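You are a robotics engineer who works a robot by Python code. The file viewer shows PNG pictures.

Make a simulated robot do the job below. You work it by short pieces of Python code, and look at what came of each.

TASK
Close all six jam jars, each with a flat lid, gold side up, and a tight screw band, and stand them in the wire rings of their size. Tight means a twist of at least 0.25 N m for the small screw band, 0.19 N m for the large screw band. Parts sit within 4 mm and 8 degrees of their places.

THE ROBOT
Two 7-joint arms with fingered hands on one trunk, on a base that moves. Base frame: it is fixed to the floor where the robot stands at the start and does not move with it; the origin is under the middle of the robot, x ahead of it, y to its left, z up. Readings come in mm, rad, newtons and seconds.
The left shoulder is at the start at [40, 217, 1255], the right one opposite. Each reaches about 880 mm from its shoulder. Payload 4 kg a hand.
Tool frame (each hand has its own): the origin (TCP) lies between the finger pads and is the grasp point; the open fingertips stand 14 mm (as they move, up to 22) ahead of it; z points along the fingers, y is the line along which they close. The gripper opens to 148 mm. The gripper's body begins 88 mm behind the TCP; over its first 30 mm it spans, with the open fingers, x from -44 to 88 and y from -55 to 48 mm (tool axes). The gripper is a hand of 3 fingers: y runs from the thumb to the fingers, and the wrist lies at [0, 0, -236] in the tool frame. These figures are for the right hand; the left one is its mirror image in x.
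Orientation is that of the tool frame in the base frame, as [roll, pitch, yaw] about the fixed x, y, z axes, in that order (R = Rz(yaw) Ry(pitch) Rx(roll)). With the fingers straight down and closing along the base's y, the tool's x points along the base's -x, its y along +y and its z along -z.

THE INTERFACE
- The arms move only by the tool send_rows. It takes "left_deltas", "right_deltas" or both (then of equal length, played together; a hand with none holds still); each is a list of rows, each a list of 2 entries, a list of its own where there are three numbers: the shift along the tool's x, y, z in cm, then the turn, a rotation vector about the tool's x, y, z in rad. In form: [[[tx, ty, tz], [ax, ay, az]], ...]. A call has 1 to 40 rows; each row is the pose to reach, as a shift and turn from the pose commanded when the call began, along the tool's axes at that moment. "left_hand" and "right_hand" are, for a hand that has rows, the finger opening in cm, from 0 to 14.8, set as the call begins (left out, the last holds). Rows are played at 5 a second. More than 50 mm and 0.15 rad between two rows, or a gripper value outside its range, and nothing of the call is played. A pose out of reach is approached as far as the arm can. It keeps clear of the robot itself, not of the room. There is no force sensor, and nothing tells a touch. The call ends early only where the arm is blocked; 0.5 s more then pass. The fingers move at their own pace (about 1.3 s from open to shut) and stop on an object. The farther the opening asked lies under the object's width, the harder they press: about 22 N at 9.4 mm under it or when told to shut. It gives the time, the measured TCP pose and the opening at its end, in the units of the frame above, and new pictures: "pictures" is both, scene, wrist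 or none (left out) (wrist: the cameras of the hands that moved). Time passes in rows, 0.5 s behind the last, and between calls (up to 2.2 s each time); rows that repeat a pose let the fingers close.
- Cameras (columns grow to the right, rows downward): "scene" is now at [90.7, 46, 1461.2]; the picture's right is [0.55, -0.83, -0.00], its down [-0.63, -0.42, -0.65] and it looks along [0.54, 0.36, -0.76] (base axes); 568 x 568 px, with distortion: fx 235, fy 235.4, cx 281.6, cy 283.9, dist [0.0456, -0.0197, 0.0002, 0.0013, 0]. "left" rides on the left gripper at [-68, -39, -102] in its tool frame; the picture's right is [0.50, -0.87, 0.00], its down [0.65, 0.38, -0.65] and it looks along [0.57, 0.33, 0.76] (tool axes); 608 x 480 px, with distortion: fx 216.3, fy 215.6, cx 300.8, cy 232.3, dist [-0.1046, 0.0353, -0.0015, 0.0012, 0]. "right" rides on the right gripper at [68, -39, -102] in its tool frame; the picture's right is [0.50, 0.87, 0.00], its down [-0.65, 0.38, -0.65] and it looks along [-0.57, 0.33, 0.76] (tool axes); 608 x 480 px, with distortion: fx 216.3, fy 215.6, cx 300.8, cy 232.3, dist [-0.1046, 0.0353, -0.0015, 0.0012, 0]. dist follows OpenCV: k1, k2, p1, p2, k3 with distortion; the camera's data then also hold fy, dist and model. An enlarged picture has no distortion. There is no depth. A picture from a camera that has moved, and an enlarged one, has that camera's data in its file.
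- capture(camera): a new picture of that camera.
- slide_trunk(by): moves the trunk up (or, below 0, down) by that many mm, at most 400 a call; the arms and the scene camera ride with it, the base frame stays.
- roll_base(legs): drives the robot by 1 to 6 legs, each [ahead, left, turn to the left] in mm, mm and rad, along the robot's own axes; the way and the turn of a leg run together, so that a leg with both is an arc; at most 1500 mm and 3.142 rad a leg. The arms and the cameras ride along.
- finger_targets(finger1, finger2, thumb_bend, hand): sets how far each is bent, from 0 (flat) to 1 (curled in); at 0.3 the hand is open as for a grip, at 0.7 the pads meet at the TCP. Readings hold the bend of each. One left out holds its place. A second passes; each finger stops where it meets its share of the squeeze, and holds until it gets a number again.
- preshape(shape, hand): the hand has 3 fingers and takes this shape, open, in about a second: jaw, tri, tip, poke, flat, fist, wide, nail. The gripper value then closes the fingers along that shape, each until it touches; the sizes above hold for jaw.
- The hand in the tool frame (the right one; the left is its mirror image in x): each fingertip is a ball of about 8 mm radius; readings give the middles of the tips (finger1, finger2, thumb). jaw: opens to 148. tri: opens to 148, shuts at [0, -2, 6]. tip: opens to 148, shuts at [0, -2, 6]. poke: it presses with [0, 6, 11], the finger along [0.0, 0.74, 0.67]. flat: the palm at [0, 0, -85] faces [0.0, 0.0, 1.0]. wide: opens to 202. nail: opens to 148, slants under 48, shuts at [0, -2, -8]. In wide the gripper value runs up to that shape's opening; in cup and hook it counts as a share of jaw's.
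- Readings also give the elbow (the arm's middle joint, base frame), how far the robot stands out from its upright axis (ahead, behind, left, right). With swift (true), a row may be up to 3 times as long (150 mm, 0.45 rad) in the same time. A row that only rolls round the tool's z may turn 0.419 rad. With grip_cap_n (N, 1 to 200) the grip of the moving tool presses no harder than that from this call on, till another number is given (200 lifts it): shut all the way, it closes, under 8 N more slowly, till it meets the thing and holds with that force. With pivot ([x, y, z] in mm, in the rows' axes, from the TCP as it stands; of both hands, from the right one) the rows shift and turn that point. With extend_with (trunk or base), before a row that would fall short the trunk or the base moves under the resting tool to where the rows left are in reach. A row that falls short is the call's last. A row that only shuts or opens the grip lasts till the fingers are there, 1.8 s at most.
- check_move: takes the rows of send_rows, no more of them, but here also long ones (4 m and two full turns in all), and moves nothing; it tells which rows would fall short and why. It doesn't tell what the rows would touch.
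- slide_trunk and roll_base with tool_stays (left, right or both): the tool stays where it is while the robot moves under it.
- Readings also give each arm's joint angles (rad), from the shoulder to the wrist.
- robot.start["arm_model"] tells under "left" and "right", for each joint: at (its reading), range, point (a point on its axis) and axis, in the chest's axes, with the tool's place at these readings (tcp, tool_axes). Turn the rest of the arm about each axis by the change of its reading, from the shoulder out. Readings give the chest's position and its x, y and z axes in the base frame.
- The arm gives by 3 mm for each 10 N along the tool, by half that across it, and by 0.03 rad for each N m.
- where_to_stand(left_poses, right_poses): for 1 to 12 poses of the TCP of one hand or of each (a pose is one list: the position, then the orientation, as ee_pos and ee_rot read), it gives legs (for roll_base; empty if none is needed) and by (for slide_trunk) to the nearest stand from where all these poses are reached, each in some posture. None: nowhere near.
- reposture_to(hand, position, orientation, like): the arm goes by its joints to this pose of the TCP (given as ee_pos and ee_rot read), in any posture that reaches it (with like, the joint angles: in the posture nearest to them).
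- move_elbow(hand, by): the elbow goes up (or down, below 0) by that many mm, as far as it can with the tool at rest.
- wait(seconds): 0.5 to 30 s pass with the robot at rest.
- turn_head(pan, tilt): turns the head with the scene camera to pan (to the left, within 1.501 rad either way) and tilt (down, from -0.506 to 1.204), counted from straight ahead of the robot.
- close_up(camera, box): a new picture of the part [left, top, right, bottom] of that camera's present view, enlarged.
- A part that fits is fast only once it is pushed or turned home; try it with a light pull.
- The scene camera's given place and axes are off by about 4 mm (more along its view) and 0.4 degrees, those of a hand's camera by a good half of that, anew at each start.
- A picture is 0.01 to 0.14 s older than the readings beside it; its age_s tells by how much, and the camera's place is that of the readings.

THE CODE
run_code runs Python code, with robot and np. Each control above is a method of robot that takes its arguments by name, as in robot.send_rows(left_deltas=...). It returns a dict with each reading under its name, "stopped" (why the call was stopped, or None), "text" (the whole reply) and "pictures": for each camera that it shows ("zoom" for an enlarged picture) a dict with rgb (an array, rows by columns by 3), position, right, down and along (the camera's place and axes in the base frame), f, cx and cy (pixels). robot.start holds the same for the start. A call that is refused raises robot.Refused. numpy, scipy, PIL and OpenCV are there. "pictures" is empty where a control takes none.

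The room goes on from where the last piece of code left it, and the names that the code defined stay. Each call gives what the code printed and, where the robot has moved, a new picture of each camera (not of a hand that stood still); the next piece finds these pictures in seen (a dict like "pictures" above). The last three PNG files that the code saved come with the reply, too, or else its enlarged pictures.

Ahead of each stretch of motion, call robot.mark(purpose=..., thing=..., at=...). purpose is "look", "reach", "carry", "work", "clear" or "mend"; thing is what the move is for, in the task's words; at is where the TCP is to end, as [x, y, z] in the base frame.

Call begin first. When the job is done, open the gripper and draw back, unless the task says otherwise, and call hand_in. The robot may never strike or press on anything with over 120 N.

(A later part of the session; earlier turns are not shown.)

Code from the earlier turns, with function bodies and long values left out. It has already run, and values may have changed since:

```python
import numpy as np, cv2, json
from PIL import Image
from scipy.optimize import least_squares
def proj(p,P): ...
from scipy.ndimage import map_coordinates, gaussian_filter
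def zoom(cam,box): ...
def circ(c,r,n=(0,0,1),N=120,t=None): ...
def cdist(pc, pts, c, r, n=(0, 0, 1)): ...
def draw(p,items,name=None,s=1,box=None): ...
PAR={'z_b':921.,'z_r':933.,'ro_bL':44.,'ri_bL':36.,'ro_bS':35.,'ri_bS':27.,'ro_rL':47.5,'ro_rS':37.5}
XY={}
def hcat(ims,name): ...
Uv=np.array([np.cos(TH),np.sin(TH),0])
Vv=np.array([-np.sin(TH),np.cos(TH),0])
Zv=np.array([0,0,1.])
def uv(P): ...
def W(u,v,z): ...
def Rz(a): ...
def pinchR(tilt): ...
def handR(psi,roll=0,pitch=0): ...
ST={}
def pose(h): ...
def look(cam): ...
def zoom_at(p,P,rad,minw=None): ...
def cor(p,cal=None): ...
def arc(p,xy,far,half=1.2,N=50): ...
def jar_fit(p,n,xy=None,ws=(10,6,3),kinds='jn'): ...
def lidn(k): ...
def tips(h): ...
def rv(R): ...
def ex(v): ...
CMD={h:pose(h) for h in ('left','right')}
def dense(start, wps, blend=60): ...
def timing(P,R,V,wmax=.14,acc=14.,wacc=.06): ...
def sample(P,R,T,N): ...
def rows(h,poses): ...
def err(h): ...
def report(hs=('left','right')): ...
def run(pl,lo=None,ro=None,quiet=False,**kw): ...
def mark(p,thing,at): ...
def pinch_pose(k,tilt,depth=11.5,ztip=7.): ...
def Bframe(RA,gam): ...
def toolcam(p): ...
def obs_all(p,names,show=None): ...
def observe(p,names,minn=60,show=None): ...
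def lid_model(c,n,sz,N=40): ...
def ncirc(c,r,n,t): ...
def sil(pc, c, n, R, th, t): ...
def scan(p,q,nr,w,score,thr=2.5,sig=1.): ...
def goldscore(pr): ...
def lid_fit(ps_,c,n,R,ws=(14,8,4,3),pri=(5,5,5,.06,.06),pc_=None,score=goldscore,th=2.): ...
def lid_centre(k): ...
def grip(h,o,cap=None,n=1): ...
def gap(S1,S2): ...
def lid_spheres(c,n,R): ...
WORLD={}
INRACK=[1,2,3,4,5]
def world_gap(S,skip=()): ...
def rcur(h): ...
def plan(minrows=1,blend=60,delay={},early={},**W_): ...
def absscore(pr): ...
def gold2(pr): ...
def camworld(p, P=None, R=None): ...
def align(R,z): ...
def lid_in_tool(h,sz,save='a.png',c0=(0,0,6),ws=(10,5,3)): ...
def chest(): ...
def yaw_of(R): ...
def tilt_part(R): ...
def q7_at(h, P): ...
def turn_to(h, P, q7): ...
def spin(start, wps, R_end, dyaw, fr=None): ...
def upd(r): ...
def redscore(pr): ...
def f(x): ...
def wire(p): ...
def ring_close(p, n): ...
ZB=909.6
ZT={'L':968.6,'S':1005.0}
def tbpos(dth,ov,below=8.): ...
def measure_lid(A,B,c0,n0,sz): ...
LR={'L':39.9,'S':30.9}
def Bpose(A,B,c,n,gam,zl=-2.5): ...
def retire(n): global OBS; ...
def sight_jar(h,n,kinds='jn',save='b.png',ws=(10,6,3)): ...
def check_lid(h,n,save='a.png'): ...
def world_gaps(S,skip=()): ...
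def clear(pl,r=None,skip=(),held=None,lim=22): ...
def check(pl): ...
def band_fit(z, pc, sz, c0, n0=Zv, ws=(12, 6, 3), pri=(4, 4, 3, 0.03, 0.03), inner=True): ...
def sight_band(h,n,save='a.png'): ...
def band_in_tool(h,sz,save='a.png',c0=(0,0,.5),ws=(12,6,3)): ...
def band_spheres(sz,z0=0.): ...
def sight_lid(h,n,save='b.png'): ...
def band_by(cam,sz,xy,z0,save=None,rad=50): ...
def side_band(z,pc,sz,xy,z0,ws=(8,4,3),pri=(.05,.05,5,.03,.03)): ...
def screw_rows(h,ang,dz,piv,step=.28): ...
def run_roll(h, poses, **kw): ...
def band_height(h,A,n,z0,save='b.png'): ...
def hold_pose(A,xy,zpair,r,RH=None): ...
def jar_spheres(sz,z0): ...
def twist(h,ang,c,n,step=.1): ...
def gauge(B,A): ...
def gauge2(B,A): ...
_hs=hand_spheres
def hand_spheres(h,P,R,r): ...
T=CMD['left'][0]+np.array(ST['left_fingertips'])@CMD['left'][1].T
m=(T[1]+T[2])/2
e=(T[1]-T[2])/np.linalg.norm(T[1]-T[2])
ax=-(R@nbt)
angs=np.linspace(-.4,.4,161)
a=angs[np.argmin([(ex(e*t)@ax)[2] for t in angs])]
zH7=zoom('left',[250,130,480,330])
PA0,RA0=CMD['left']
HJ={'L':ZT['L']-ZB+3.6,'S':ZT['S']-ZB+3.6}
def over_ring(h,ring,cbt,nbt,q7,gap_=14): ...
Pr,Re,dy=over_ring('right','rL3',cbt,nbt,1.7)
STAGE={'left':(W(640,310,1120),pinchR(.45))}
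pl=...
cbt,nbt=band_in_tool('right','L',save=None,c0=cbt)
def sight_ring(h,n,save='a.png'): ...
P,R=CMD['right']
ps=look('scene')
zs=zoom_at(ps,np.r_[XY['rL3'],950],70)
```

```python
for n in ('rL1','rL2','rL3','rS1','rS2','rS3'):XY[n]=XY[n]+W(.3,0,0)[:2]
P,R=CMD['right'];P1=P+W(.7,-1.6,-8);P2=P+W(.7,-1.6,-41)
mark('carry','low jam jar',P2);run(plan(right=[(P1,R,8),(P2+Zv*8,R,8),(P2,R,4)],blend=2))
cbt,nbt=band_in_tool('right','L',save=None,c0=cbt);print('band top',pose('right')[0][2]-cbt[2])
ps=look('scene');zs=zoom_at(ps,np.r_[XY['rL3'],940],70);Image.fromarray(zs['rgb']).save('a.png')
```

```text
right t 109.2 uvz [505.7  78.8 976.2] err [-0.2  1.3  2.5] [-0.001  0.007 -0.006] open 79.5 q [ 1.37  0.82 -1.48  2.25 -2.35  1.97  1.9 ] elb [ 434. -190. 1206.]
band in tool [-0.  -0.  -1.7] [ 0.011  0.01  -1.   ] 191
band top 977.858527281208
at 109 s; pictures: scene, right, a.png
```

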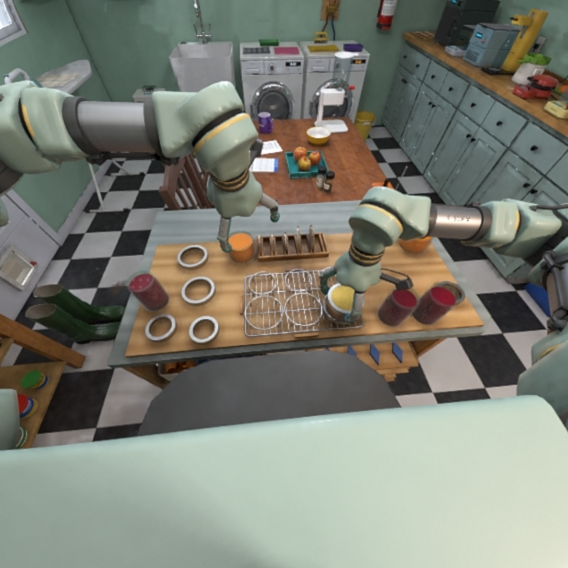

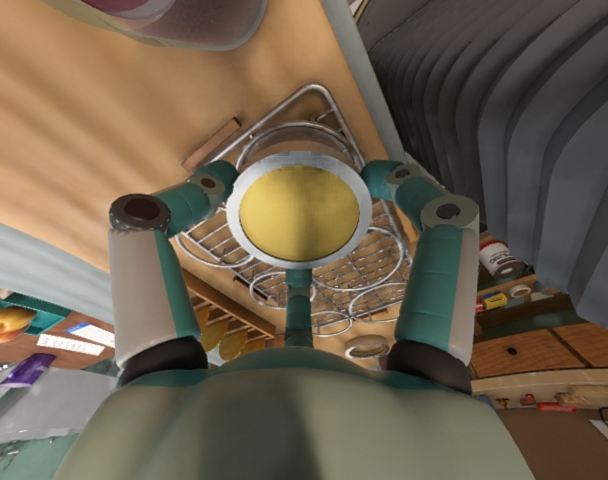

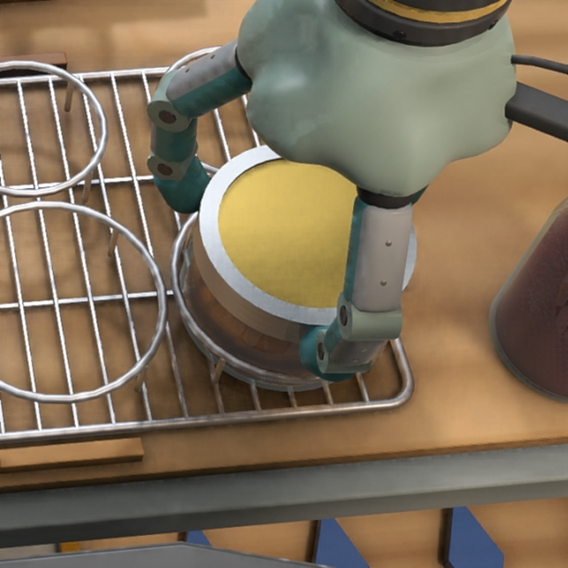

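```python
def lid_centre(k):return W(738.5,78.8+40*(6-k),912.4+LR['L' if k>3 else 'S'])
SG={'right':1,'left':-1}   # sign for the hand that screws
def hand_over_geo(B,sz):
    s=SG[B];RA=handR(-s*1.25,0,.3);HC=W(600,170,1065) if B=='right' else W(600,300,1065)
    lidA=np.array([0,-3.5,LR[sz]-5.5]);RB=Bframe(RA,np.radians(210 if B=='right' else -30))
    return RA,HC,RB,lidA
HOLDR={'left':handR(-1.25,-np.pi/3,.33),'right':handR(1.25,np.pi/3,.33)}
mark('clear','low jam jar',CMD['right'][0]+Zv*60)
grip('right',97)
WORLD['J1']=(XY['rL3'],43.3,ZB,978.)
P,R=CMD['right'];RA,HC,RB,lidA=hand_over_geo('right','L')
Pw=W(560,-50,1130);Rw=ex(rv(RB@R.T)*.6)@R
Pp,Rp=pinch_pose(5,.45,ztip=6);pre=Pp-Rp[:,2]*38+Vv*1.
pl=plan(right=[(P+Zv*50,R,22),(Pw,Rw)],left=[(pre-Rp[:,2]*50,Rp),(pre,Rp,22)],delay={'left':4},early={'right':2},blend=35,minrows=16)
clear(pl,r={'left':40,'right':56.5})
if check(pl):
    mark('reach','large flat lid',pre);run(pl,lo=26);print(ST['left_fingertips'])
def sight_rack_lid(A,k,save='a.png'):
    z=zoom(A,[220,100,400,260]);pc=camworld(z);sz='L' if k>3 else 'S';c0=lid_centre(k)-Vv*1.2
    t=np.radians(np.arange(-80,81,3.));n=-Vv+Zv*.03;a=np.cross(Uv,n);t=t if a[2]>0 else t+np.pi;x=np.zeros(2)
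    for w in (12,6,3):
        i,e=scan(z,*sil(pc,c0+W(*x,0),n,LR[sz],2,t),w,absscore)
        def f(x):q,nr=sil(pc,c0+W(*x,0),n,LR[sz],2,t[i]);return np.r_[((e-q)*nr).sum(1),x*.2]
        s=least_squares(f,x,loss='cauchy',f_scale=max(w/5,.6));x=s.x
    ok=abs(s.fun[:-2])<1.5;print('lid',k,'off (u,v)',x.round(1),ok.sum(),'of',len(t))
    draw(z,[e[ok],proj(pc,ncirc(c0+W(*x,0)+n,LR[sz],n,np.arange(30)/30*6.283))],save,s=2);return x,ok.sum()
x,_=sight_rack_lid('left',5)
ps=look('scene');Image.fromarray(zoom_at(ps,np.r_[XY['rL3'],950],70)['rgb']).save('b.png')
```

```text
right t 110.4 open 96.2 [[48.9, 27.9, 5.5], [-49.8, 28.0, 5.8], [-0.4, -56.7, 6.2]] [0.44, 0.44, 0.45]
N 16 hands (90.8, 14) near {'r:J1': (3.2, 0)}
right t 114.2 uvz [ 560.4  -50.4 1128.9] err [ 0.4 -0.4 -1.1] [0.004 0.004 0.003] open 96.2 q [ 1.78  1.14 -1.48  1.91 -1.94  2.02  0.08] elb [ 341. -264. 1296.]
left t 114.2 uvz [ 706.   123.  1017.9] err [-1.  -0.1  0.4] [ 0.003 -0.    -0.003] open 26.8 q [ 1.6  -0.18 -1.7   1.21 -2.45  1.66 -0.62] elb [ 518.  390. 1262.]
[[-17.9, 10.1, 5.6], [17.7, 11.1, 5.7], [-0.2, -20.7, 5.8]]
lid 5 off (u,v) [1.5 1.3] 46 of 54
at 114 s; pictures: scene, right, left, a.png, b.png
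```

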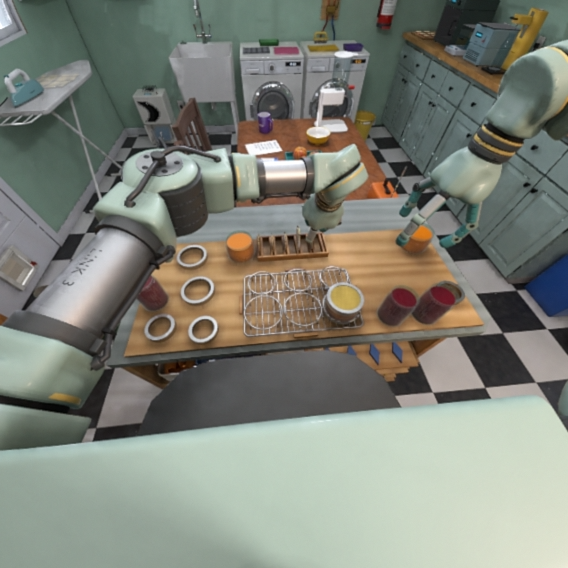

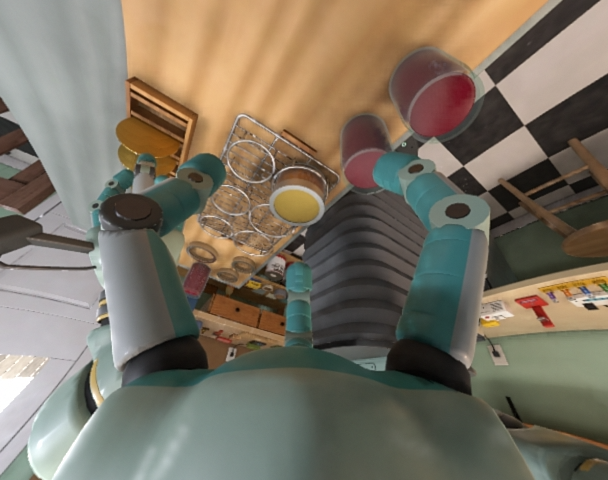

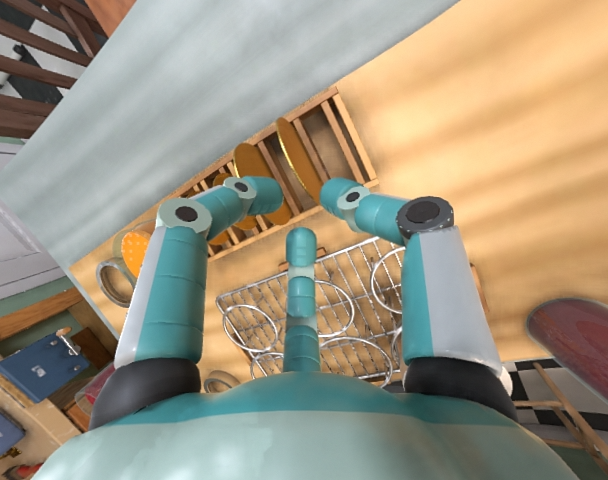

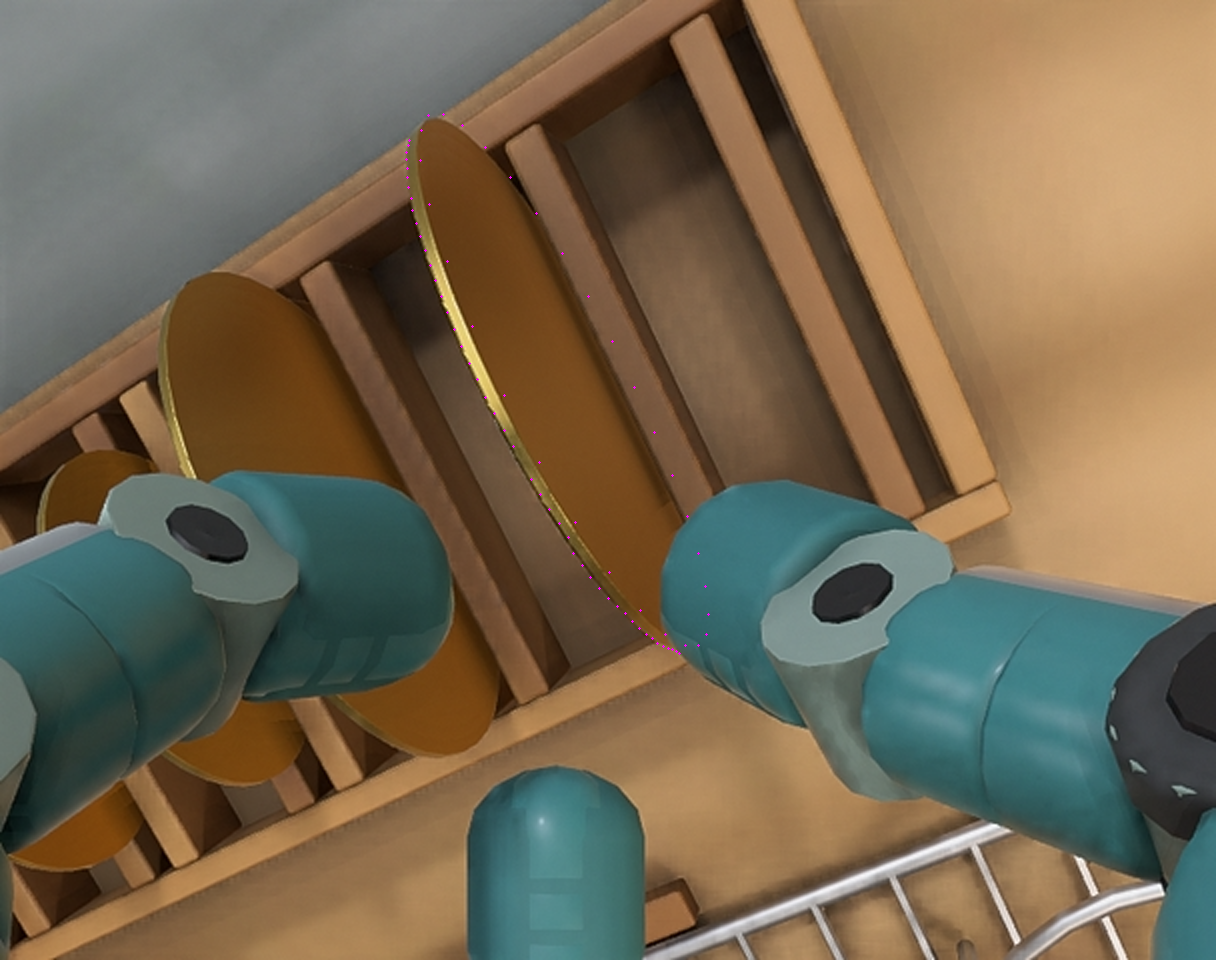

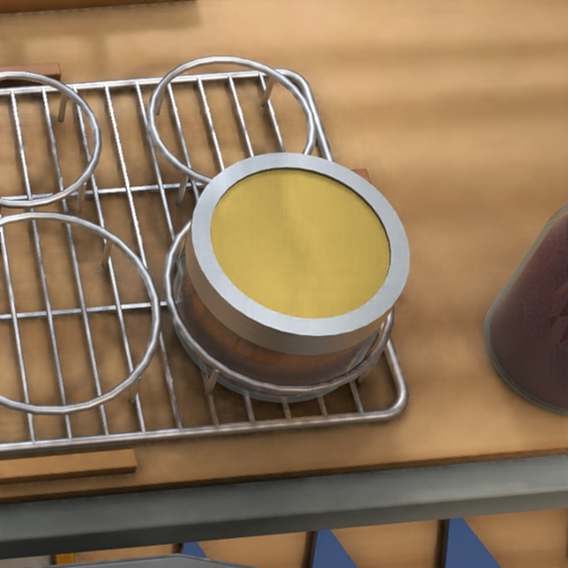

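```python
def take_lid(A,B,k,x,tilt,extra=None):
    sz='L' if k>3 else 'S';thing=('large' if k>3 else 'small')+' flat lid'
    Pp,Rp=pinch_pose(k,tilt,ztip=6);Pp=Pp+W(np.clip(x[0],-3,3)*.85,np.clip(x[1],-3,3)*.7,0)
    mark('reach',thing,Pp);run(plan(**{A:[(Pp,Rp,16)]}),quiet=True)
    grip(A,0,12)
    if ST[A+'_opening']<2.5:raise RuntimeError('no lid in the pinch')
    INRACK.remove(k)
def to_hand_over(A,B,sz,go=True,mid=None,delay=6):
    RA,HC,RB,lidA=hand_over_geo(B,sz);PA=HC-RA@lidA;PBpre=HC-RB[:,2]*48;P0,R0=CMD[A]
    wp=[(P0+Zv*28,R0,12),(P0+Zv*80-Uv*15,R0)]+(mid or [])+[(PA,RA)]
    pl=plan(**{A:wp,B:[(PBpre-RB[:,2]*45,RB),(PBpre,RB,22)]},blend=30,delay={B:delay},early={A:2})
    g,ww=clear(pl,skip=('rack','lidrack','board'),held={A:lid_spheres(lidA,[0,1,0],LR[sz])},r={B:LR[sz]+15})
    if not go:return pl
    assert g>12 and check(pl) and min([v[0] for v in ww.values()]+[99])>4
    mark('carry',('large' if sz=='L' else 'small')+' flat lid',PA);run(pl,**{B[0]+'o':2*LR[sz]+14});print(ST[A+'_fingertips'],ST[B+'_opening'])
    return measure_lid(A,B,HC,-RA[:,1],sz)
take_lid('left','right',5,x,.45)
cL,nL=to_hand_over('left','right','L')
```

```text
left t 117.0 open 4.8 [[-6.2, 4.0, 4.9], [4.8, 4.2, 5.2], [0.8, -9.5, 4.7]] [0.71, 0.71, 0.68]
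N 18 hands (34.8, 17) near {'l:lid4': (16.6, 0)}
left t 121.8 uvz [ 590.1  200.6 1072.2] err [ 0.8 -1.6  0.4] [0.006 0.003 0.003] open 4.3 q [ 0.79  0.53 -0.94  2.12 -2.33  0.87 -0.22] elb [ 409.  649. 1043.]
right t 121.8 uvz [ 605.4  158.2 1112.3] err [1.  1.6 1.4] [ 0.006  0.003 -0.004] open 94.2 q [ 1.67  0.64 -1.44  1.74 -1.83  1.84 -0.3 ] elb [ 477. -142. 1293.]
[[-6.2, 4.0, 4.9], [4.9, 4.8, 3.4], [0.8, -9.5, 4.7]] 94.2
in A [-7.  -8.6 40.4] [ 0.085 -0.993 -0.081] 39.55 218 0.46 | B only [0.2 1.8 1.4] 107 0.37
at 122 s; pictures: scene, right, left, a.png
```

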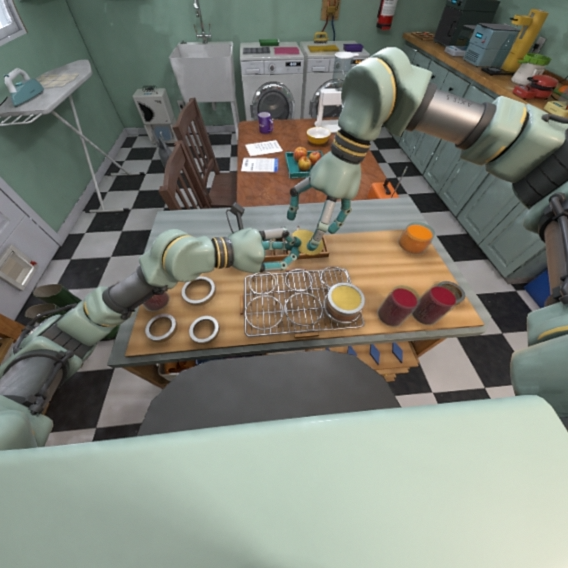

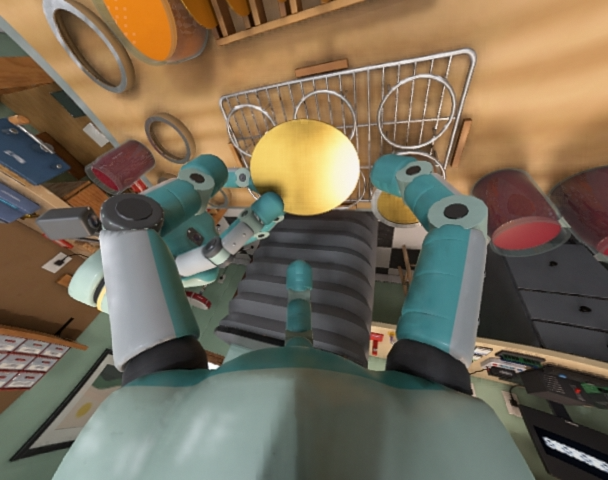

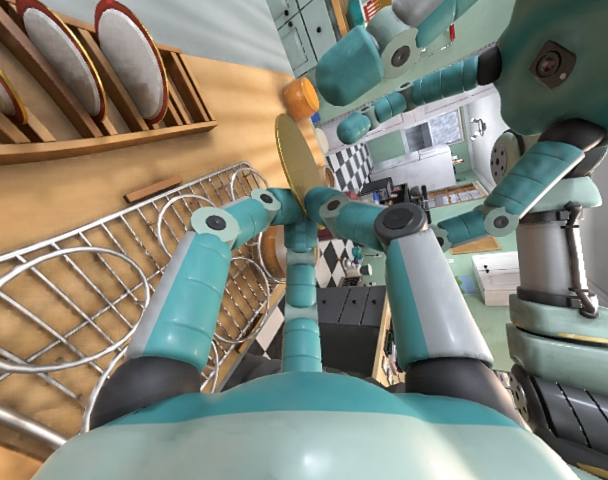

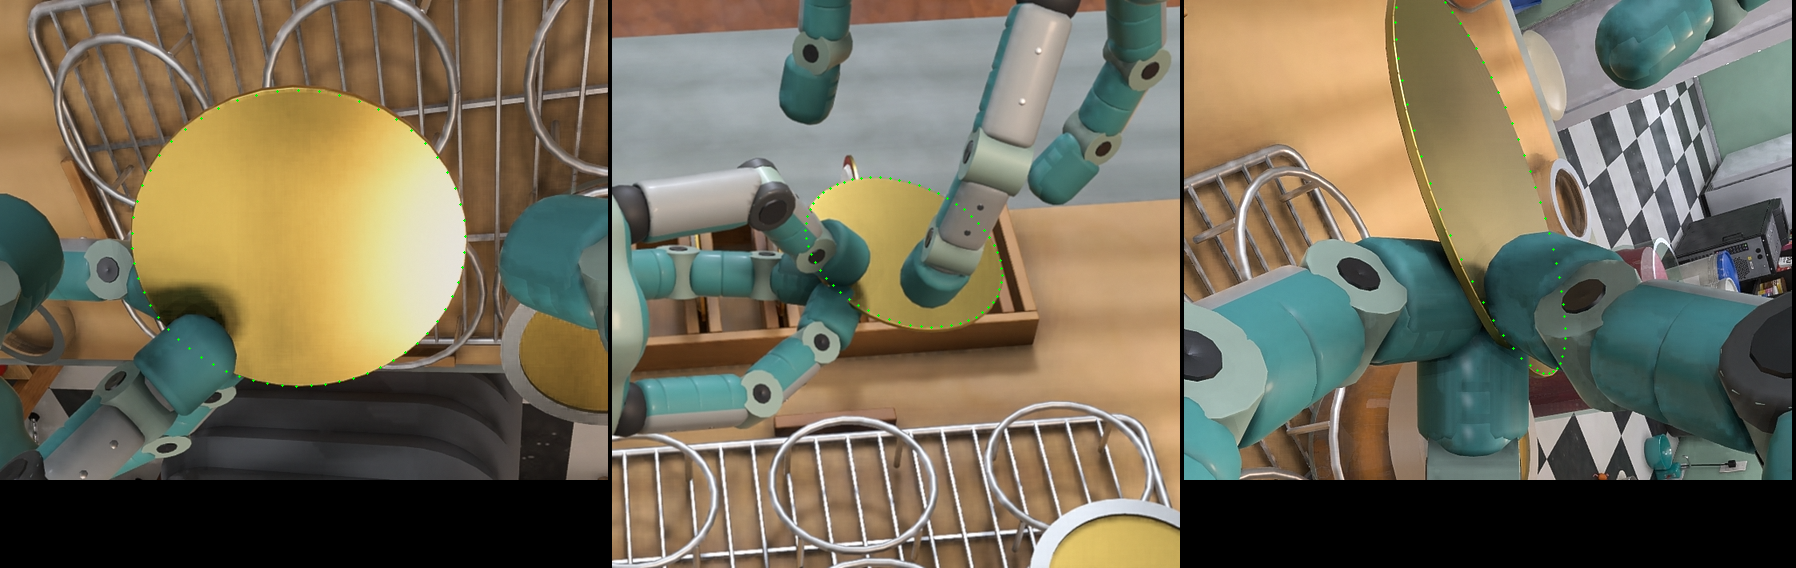

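```python
def cage(A,B,sz,cL,nL):
    thing=('large' if sz=='L' else 'small')+' flat lid'
    PB,RB2=Bpose(A,B,cL,nL,np.radians(210 if B=='right' else -30))
    pl=plan(**{B:[(PB-RB2[:,2]*22,RB2,25),(PB,RB2,16)]});g,_=clear(pl);assert g>0
    mark('reach',thing,PB);run(pl,quiet=True)
    c,n=lid_in_tool(B,sz,c0=(0,0,-2.5),ws=(20,10,5,3))
    assert np.linalg.norm(c[:2])<4 and -6<c[2]<1.5 and -n[2]>.99,'lid not where the basket closes'
    grip(B,2*LR[sz]-6.8,5);return lid_in_tool(B,sz,c0=c)
c,n=cage('left','right','L',cL,nL)
hcat([zoom('left',[220,80,420,260])['rgb'],zoom_at(look('scene'),cL,60)['rgb']],'b.png')
```

```text
N 5 hands (19.3, 4) near {}
lid in tool [ 0.  -0.8 -2. ] [-0.01  -0.001 -1.   ] 39.9 105 0.33
right t 124.6 open 72.9 [[37.7, 21.5, 5.6], [-39.1, 22.6, 5.6], [0.9, -45.5, 6.1]] [0.51, 0.5, 0.5]
lid in tool [-0.3  0.9 -4.3] [-0.055 -0.034 -0.998] 39.91 100 0.39
at 125 s; pictures: scene, right, a.png, b.png
```

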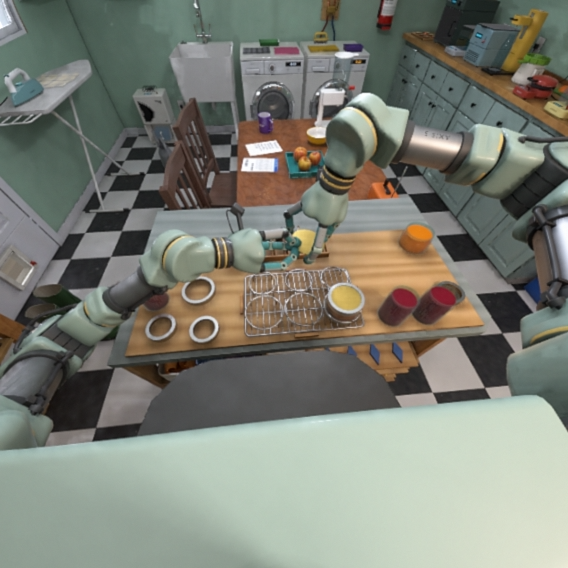

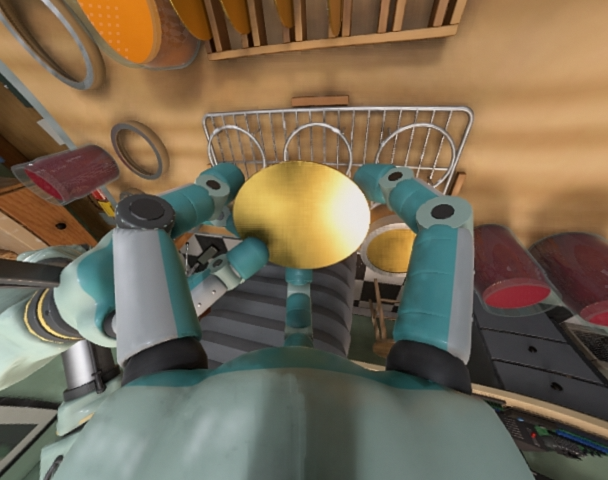

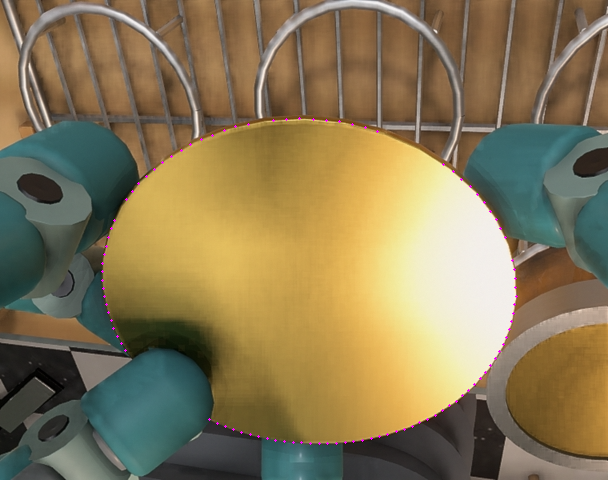

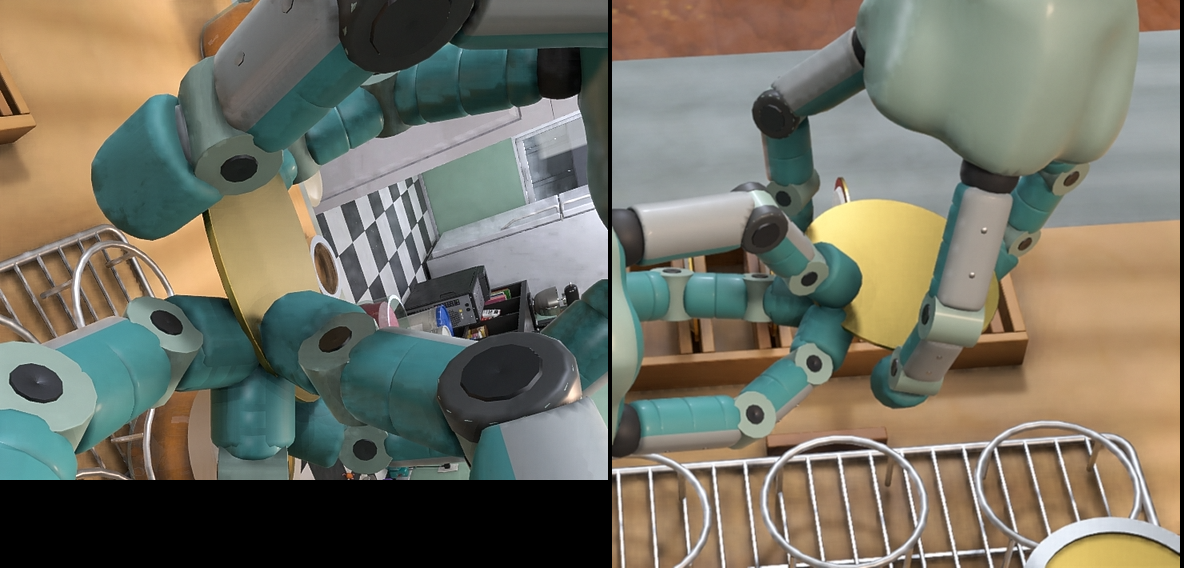

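```python
def find_jar(n,save=None):
    ps=look('scene');z=zoom_at(ps,np.r_[XY[n],ZT[n[1]]-15],62);xy,E=jar_fit(z,n,ws=(14,8,4,3));m={k:len(e) for k,e in E.items()}
    print(n,'by scene',uv(xy).round(1),'shift',uv(xy-XY[n]).round(1),m)
    if save:draw(z,list(E.values()),save)
    return xy,sum(m.values())
def lid_to_jar(A,B,n,Awp,q7=None,go=True,via=None):
    sz=n[1];thing=('large' if sz=='L' else 'small')+' flat lid';PA1,RA1=CMD[A]
    above=np.r_[XY[n],ZT[sz]+34];Re,dy=turn_to(B,above,-1.5*SG[B] if q7 is None else q7)
    d=CMD[B][0]-above;d[2]=0;d/=np.linalg.norm(d)
    pl=plan(**{B:spin(CMD[B],(via or [])+[(above+Zv*max(45,min(70,CMD[B][0][2]-above[2]))+d*25,36),(above,20)],Re,dy),A:[(PA1-RA1[:,2]*35+RA1[:,1]*2,RA1,16)]+Awp},delay={B:4},blend=30)
    g,ww=clear(pl,held={B:lid_spheres([0,0,-2.5],[0,0,1],LR[sz])});ok=check(pl);print('dy',dy)
    if not go:return pl
    assert ok and min([v[0] for v in ww.values()]+[99])>4
    mark('carry',thing,above);run(pl)
    c,nn=lid_in_tool(B,sz,c0=(0,0,-2.5),ws=(16,8,4,3));xy=sight_jar(B,n);P,R=CMD[B]
    print('jar - lid',uv(xy-(P+R@c)[:2]).round(1));return xy,c
def let_go_lid(A,B,sz):
    mark('clear',('large' if sz=='L' else 'small')+' flat lid',CMD[A][0]-CMD[A][1][:,2]*35)
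    grip(A,21 if sz=='L' else 17,200);c,n=lid_in_tool(B,sz,c0=(0,0,-2.5),ws=(16,8,4,3));assert c[2]<2 and -n[2]>.98;return c,n
find_jar('jL3')
let_go_lid('left','right','L')
PARK={'left':(W(545,600,1110),handR(-.75,-.7,.55))}
xy,c=lid_to_jar('left','right','jL3',[PARK['left']],q7=-1.2)
```

```text
jL3 by scene [ 721.3 -203.9] shift [-0.1  0. ] {'j': 50, 'n': 50}
left t 126.0 open 21.2 [[-16.4, 7.8, 5.9], [15.2, 8.7, 5.2], [0.2, -19.3, 6.1]] [0.65, 0.65, 0.64]
lid in tool [-0.4  1.6 -2.5] [-0.018 -0.043 -0.999] 39.9 107 0.44
N 20 hands (3.8, 0) near {'r:jL3': (19.5, 19)}
dy -0.259016979726427
right t 130.6 uvz [ 721.2 -201.9 1001. ] err [-0.2  2.1 -1.6] [0.003 0.003 0.003] open 73.1 q [ 1.62  0.81 -1.77  0.88 -1.98  1.77 -1.2 ] elb [ 441. -193. 1262.]
left t 130.6 uvz [ 544.7  598.9 1112.3] err [-0.3 -1.1  2.3] [ 0.003  0.003 -0.   ] open 21.4 q [ 0.46  1.81 -0.72  2.25 -0.98  0.34 -0.14] elb [ 153.  844. 1325.]
lid in tool [-0.6  1.6 -2. ] [-0.018 -0.049 -0.999] 39.9 98 0.49
jar [ 721.3 -205.9] shift [-0.1 -1.9] from hand [-0.1 -1.9] 88 of 120
jar - lid [ 1.5 -1.3]
at 131 s; pictures: scene, right, left, a.png, b.png
```

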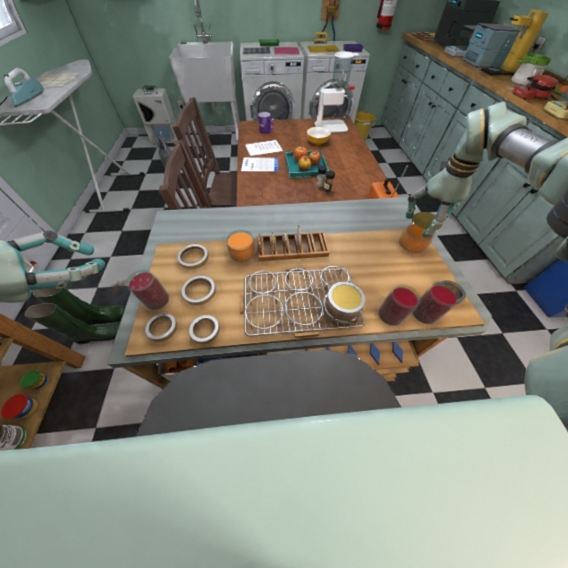

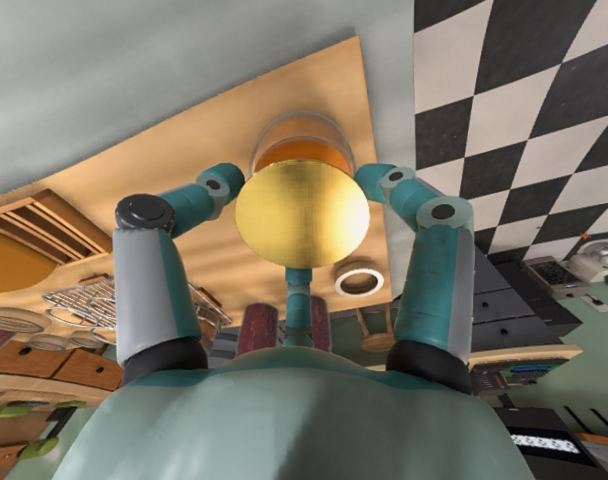

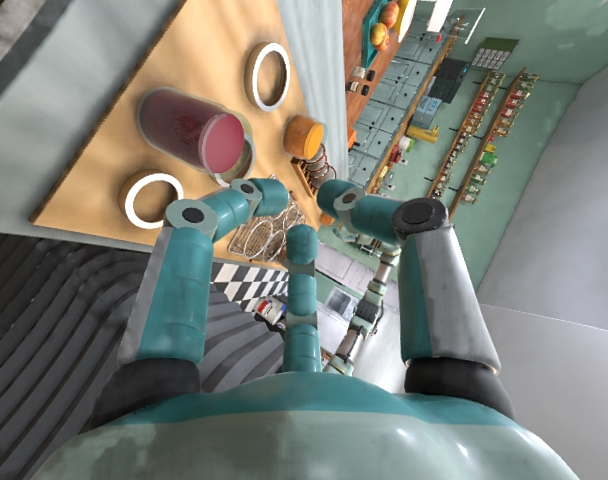

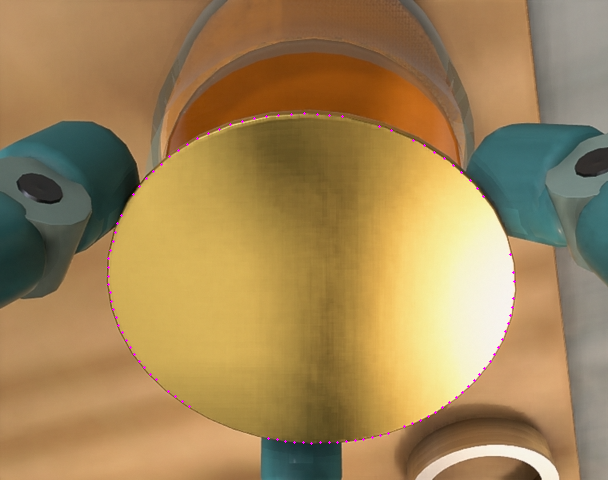

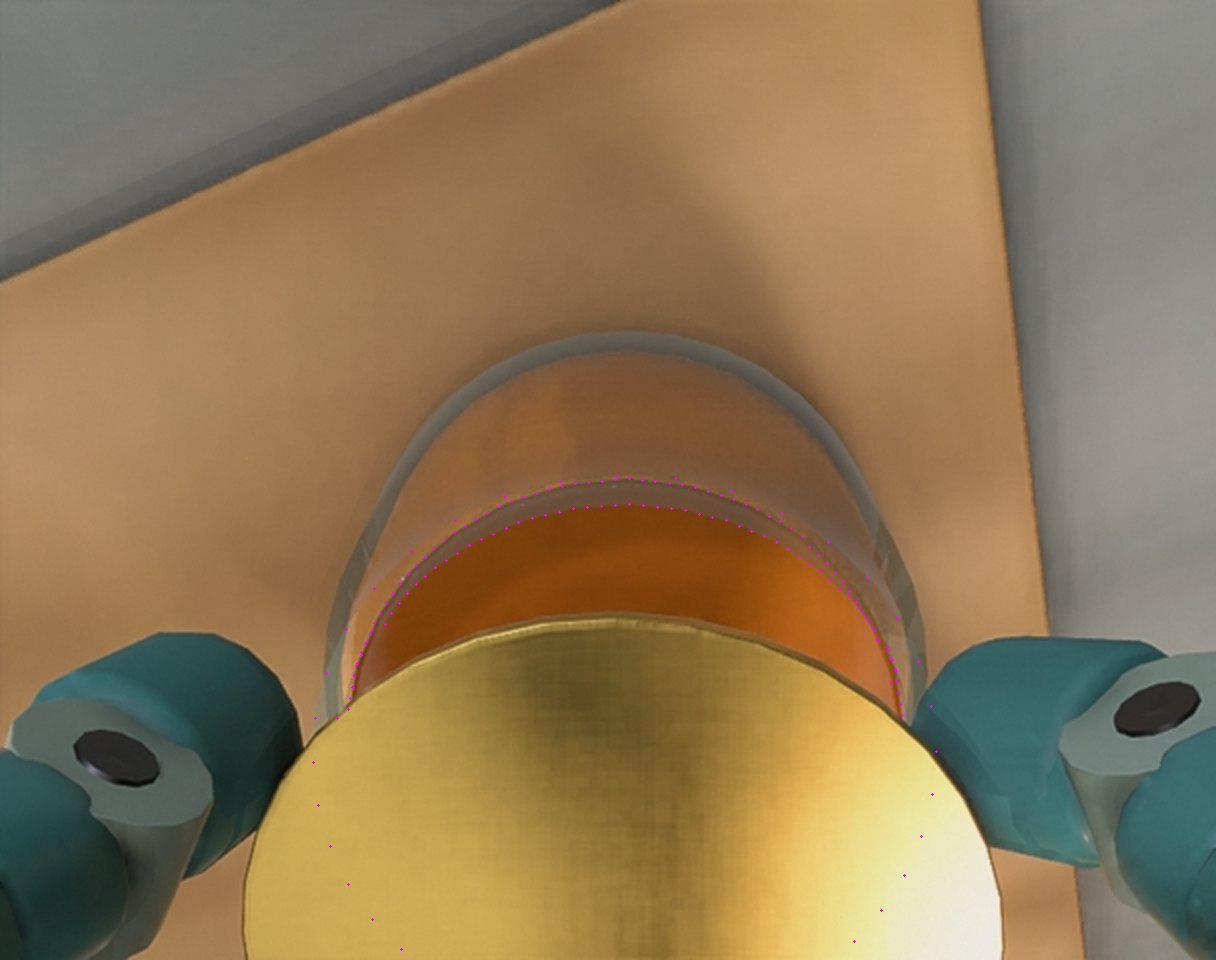

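```python
def set_lid(B,n,xy,c):
    sz=n[1];thing=('large' if sz=='L' else 'small')+' flat lid';P,R=CMD[B];xyT=xy-.4*(R@c)[:2];zt=ZT[sz];D=2*LR[sz]
    mark('carry',thing,np.r_[xyT,zt+8.5])
    run(plan(**{B:[(np.r_[xyT,zt+24],R,9),(np.r_[xyT,zt+13],R,7)]},blend=4),quiet=True)
    run(plan(**{B:[(np.r_[xyT,zt+8.5],R,3)]}),quiet=True,**{B[0]+'o':D-2.3})
    mark('clear',thing,CMD[B][0]);grip(B,D+9)
    XY[n]=np.array(xy);return check_lid(B,n)
cl,nl=set_lid('right','jL3',xy,c)
```

```text
right t 133.2 open 88.0 [[44.8, 26.0, 6.0], [-44.9, 26.1, 6.1], [0.0, -51.6, 5.9]] [0.46, 0.46, 0.46]
hand [ 721.1 -206.4] 1.7 [-0.013  0.012  1.   ] 97 | scene [ 720.8 -204.7] 1.1 [ 0.003 -0.002  1.   ] 88 | jar [ 721.3 -205.9]
at 133 s; pictures: scene, right, a.png
```

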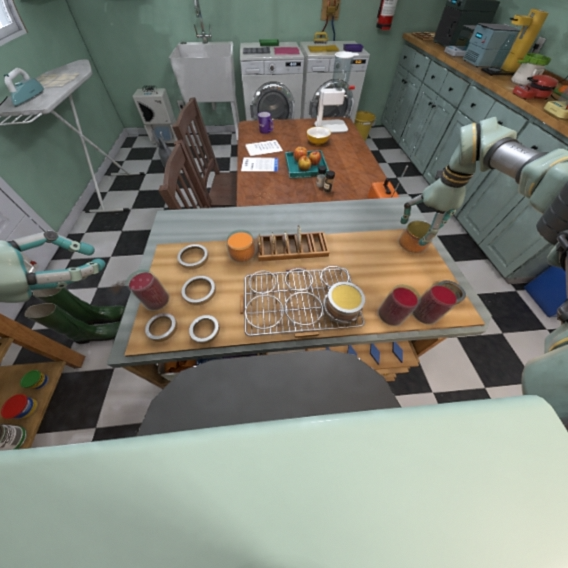

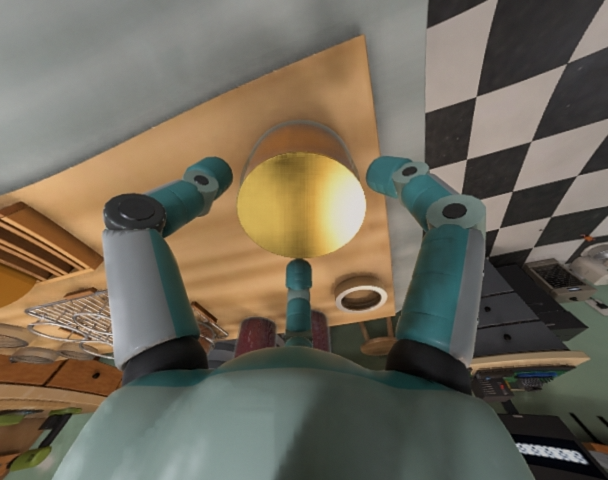

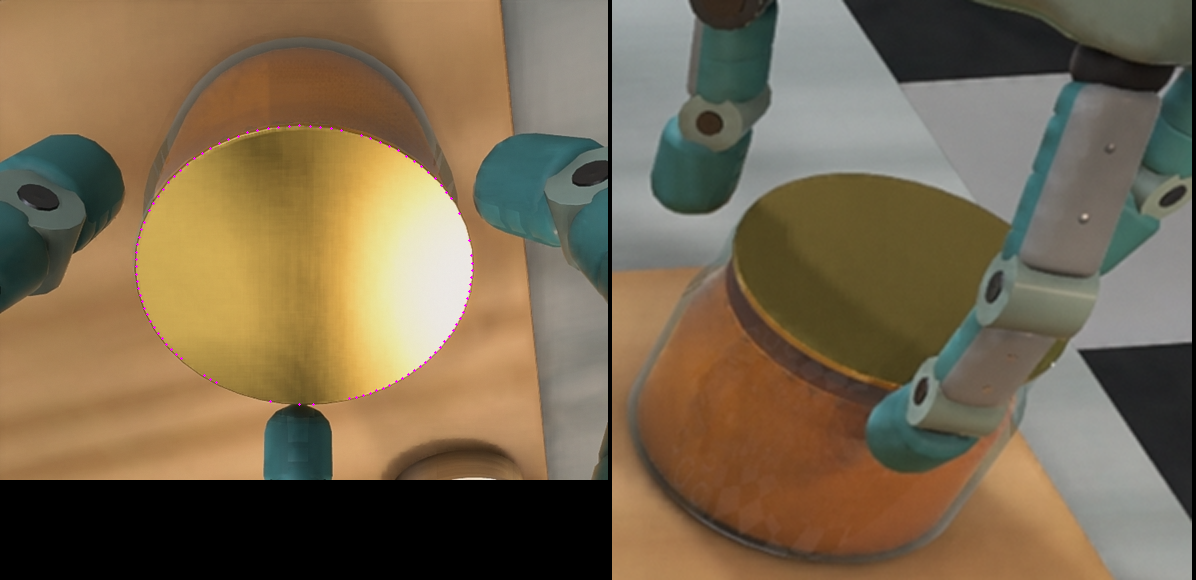

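```python
def find_band(n):
    ps=look('scene');z=zoom_at(ps,np.r_[XY[n],PAR['z_b']],55);c,nn,e=band_fit(z,cor(z),n[1],np.r_[XY[n],PAR['z_b']],pri=(4,4,.3,.005,.005));print(n,'by scene shift',uv(c[:2]-XY[n]).round(1),len(e));return c,len(e)
def to_band(B,n,bn,Awp=None,A=None,zc=1050,dadj=0.,go=True,via=None,Ao=None):
    sz=n[1];thing=('large' if sz=='L' else 'small')+' screw band';WORLD[n]=(XY[n],WORLD[n][1],ZB,ZT[sz]+2)
    P,R=CMD[B];b=np.r_[XY[bn],PAR['z_b']];pre=b+Zv*32;op=2*PAR['ro_b'+sz]+13
    Re,dy=turn_to(B,P,-2.85*SG[B]);dy+=dadj;d=(pre-P)*[1,1,0];L=np.linalg.norm(d);d/=L;zc=max(zc,P[2]+45)
    wp=[(P*[1,1,0]+Zv*zc+d*min(10,L*.1),30)]+(via or [])+[(pre*[1,1,0]+Zv*zc-d*min(10,L*.1),),(pre,28)]
    n_=len(wp);fr=[.08]+list(np.linspace(.08,.97,n_-1)[1:])+[1]
    kw={B:spin(CMD[B],wp,Re,dy,fr=fr)}
    if Awp:kw[A]=Awp
    pl=plan(**kw,blend=45);r_={B:op/2+8}
    g,ww=clear(pl,r=r_);_,w2=clear({B:[(b+Zv*k,pl[B][-1][1]) for k in (20,10,0)]},r=r_,skip=(bn,'board'));ok=check(pl);print('dy',dy)
    if not go:return pl
    assert ok and g>10 and min([v[0] for v in list(ww.values())+list(w2.values())]+[99])>3.5
    mark('reach',thing,pre);run(pl,**{B[0]+'o':op});return sight_band(B,bn)
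find_band('bL2')
pl=to_band('right','jL3','bL2',go=False)
```

```text
bL2 by scene shift [ 0.2 -0.2] 208
N 23 hands (57.6, 20) near {'r:jL3': (8.0, 0), 'r:bL2': (21.3, 22)}
N 3 hands (71.5, 0) near {'r:bL1': (16.9, 2), 'r:jS1': (12.5, 2)}
dy 1.651747850495013
at 133 s; pictures: scene, 447_zoom.png
```

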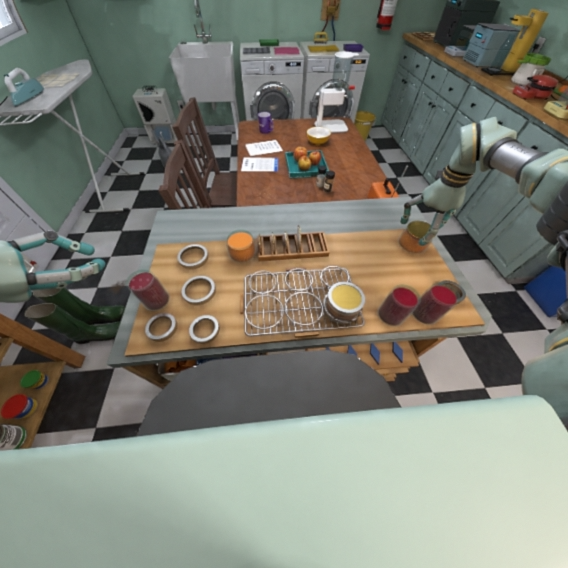

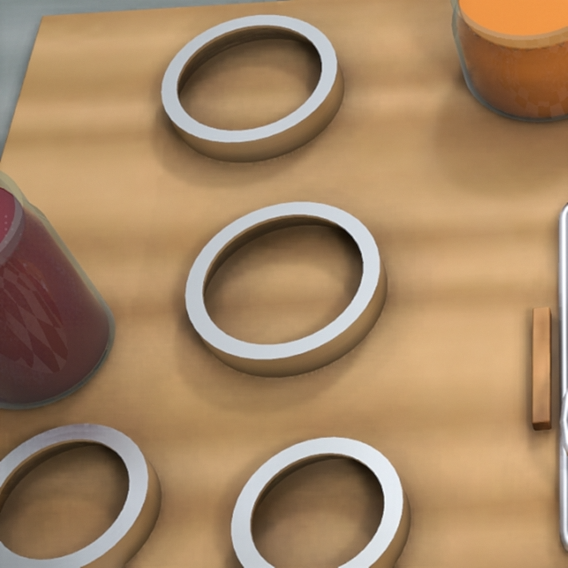

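```python
cb,ne=to_band('right','jL3','bL2')
pl=plan(right=[(cb-Zv*.4,CMD['right'][1],14)]);print(check(pl))
```

```text
N 23 hands (57.6, 20) near {'r:jL3': (8.0, 0), 'r:bL2': (21.3, 22)}
N 3 hands (71.5, 0) near {'r:bL1': (16.9, 2), 'r:jS1': (12.5, 2)}
dy 1.651747850495013
right t 138.4 uvz [596.8 456.1 956. ] err [-1.3  1.9 -0.9] [-0.002  0.003 -0.001] open 98.4 q [ 1.55 -0.31 -1.77  1.04 -1.99  1.67 -1.52] elb [ 504.  194. 1242.]
band [598.9 452.4] 925.0 shift [ 0.8 -1.8] 163
True
at 138 s; pictures: scene, right, a.png
```

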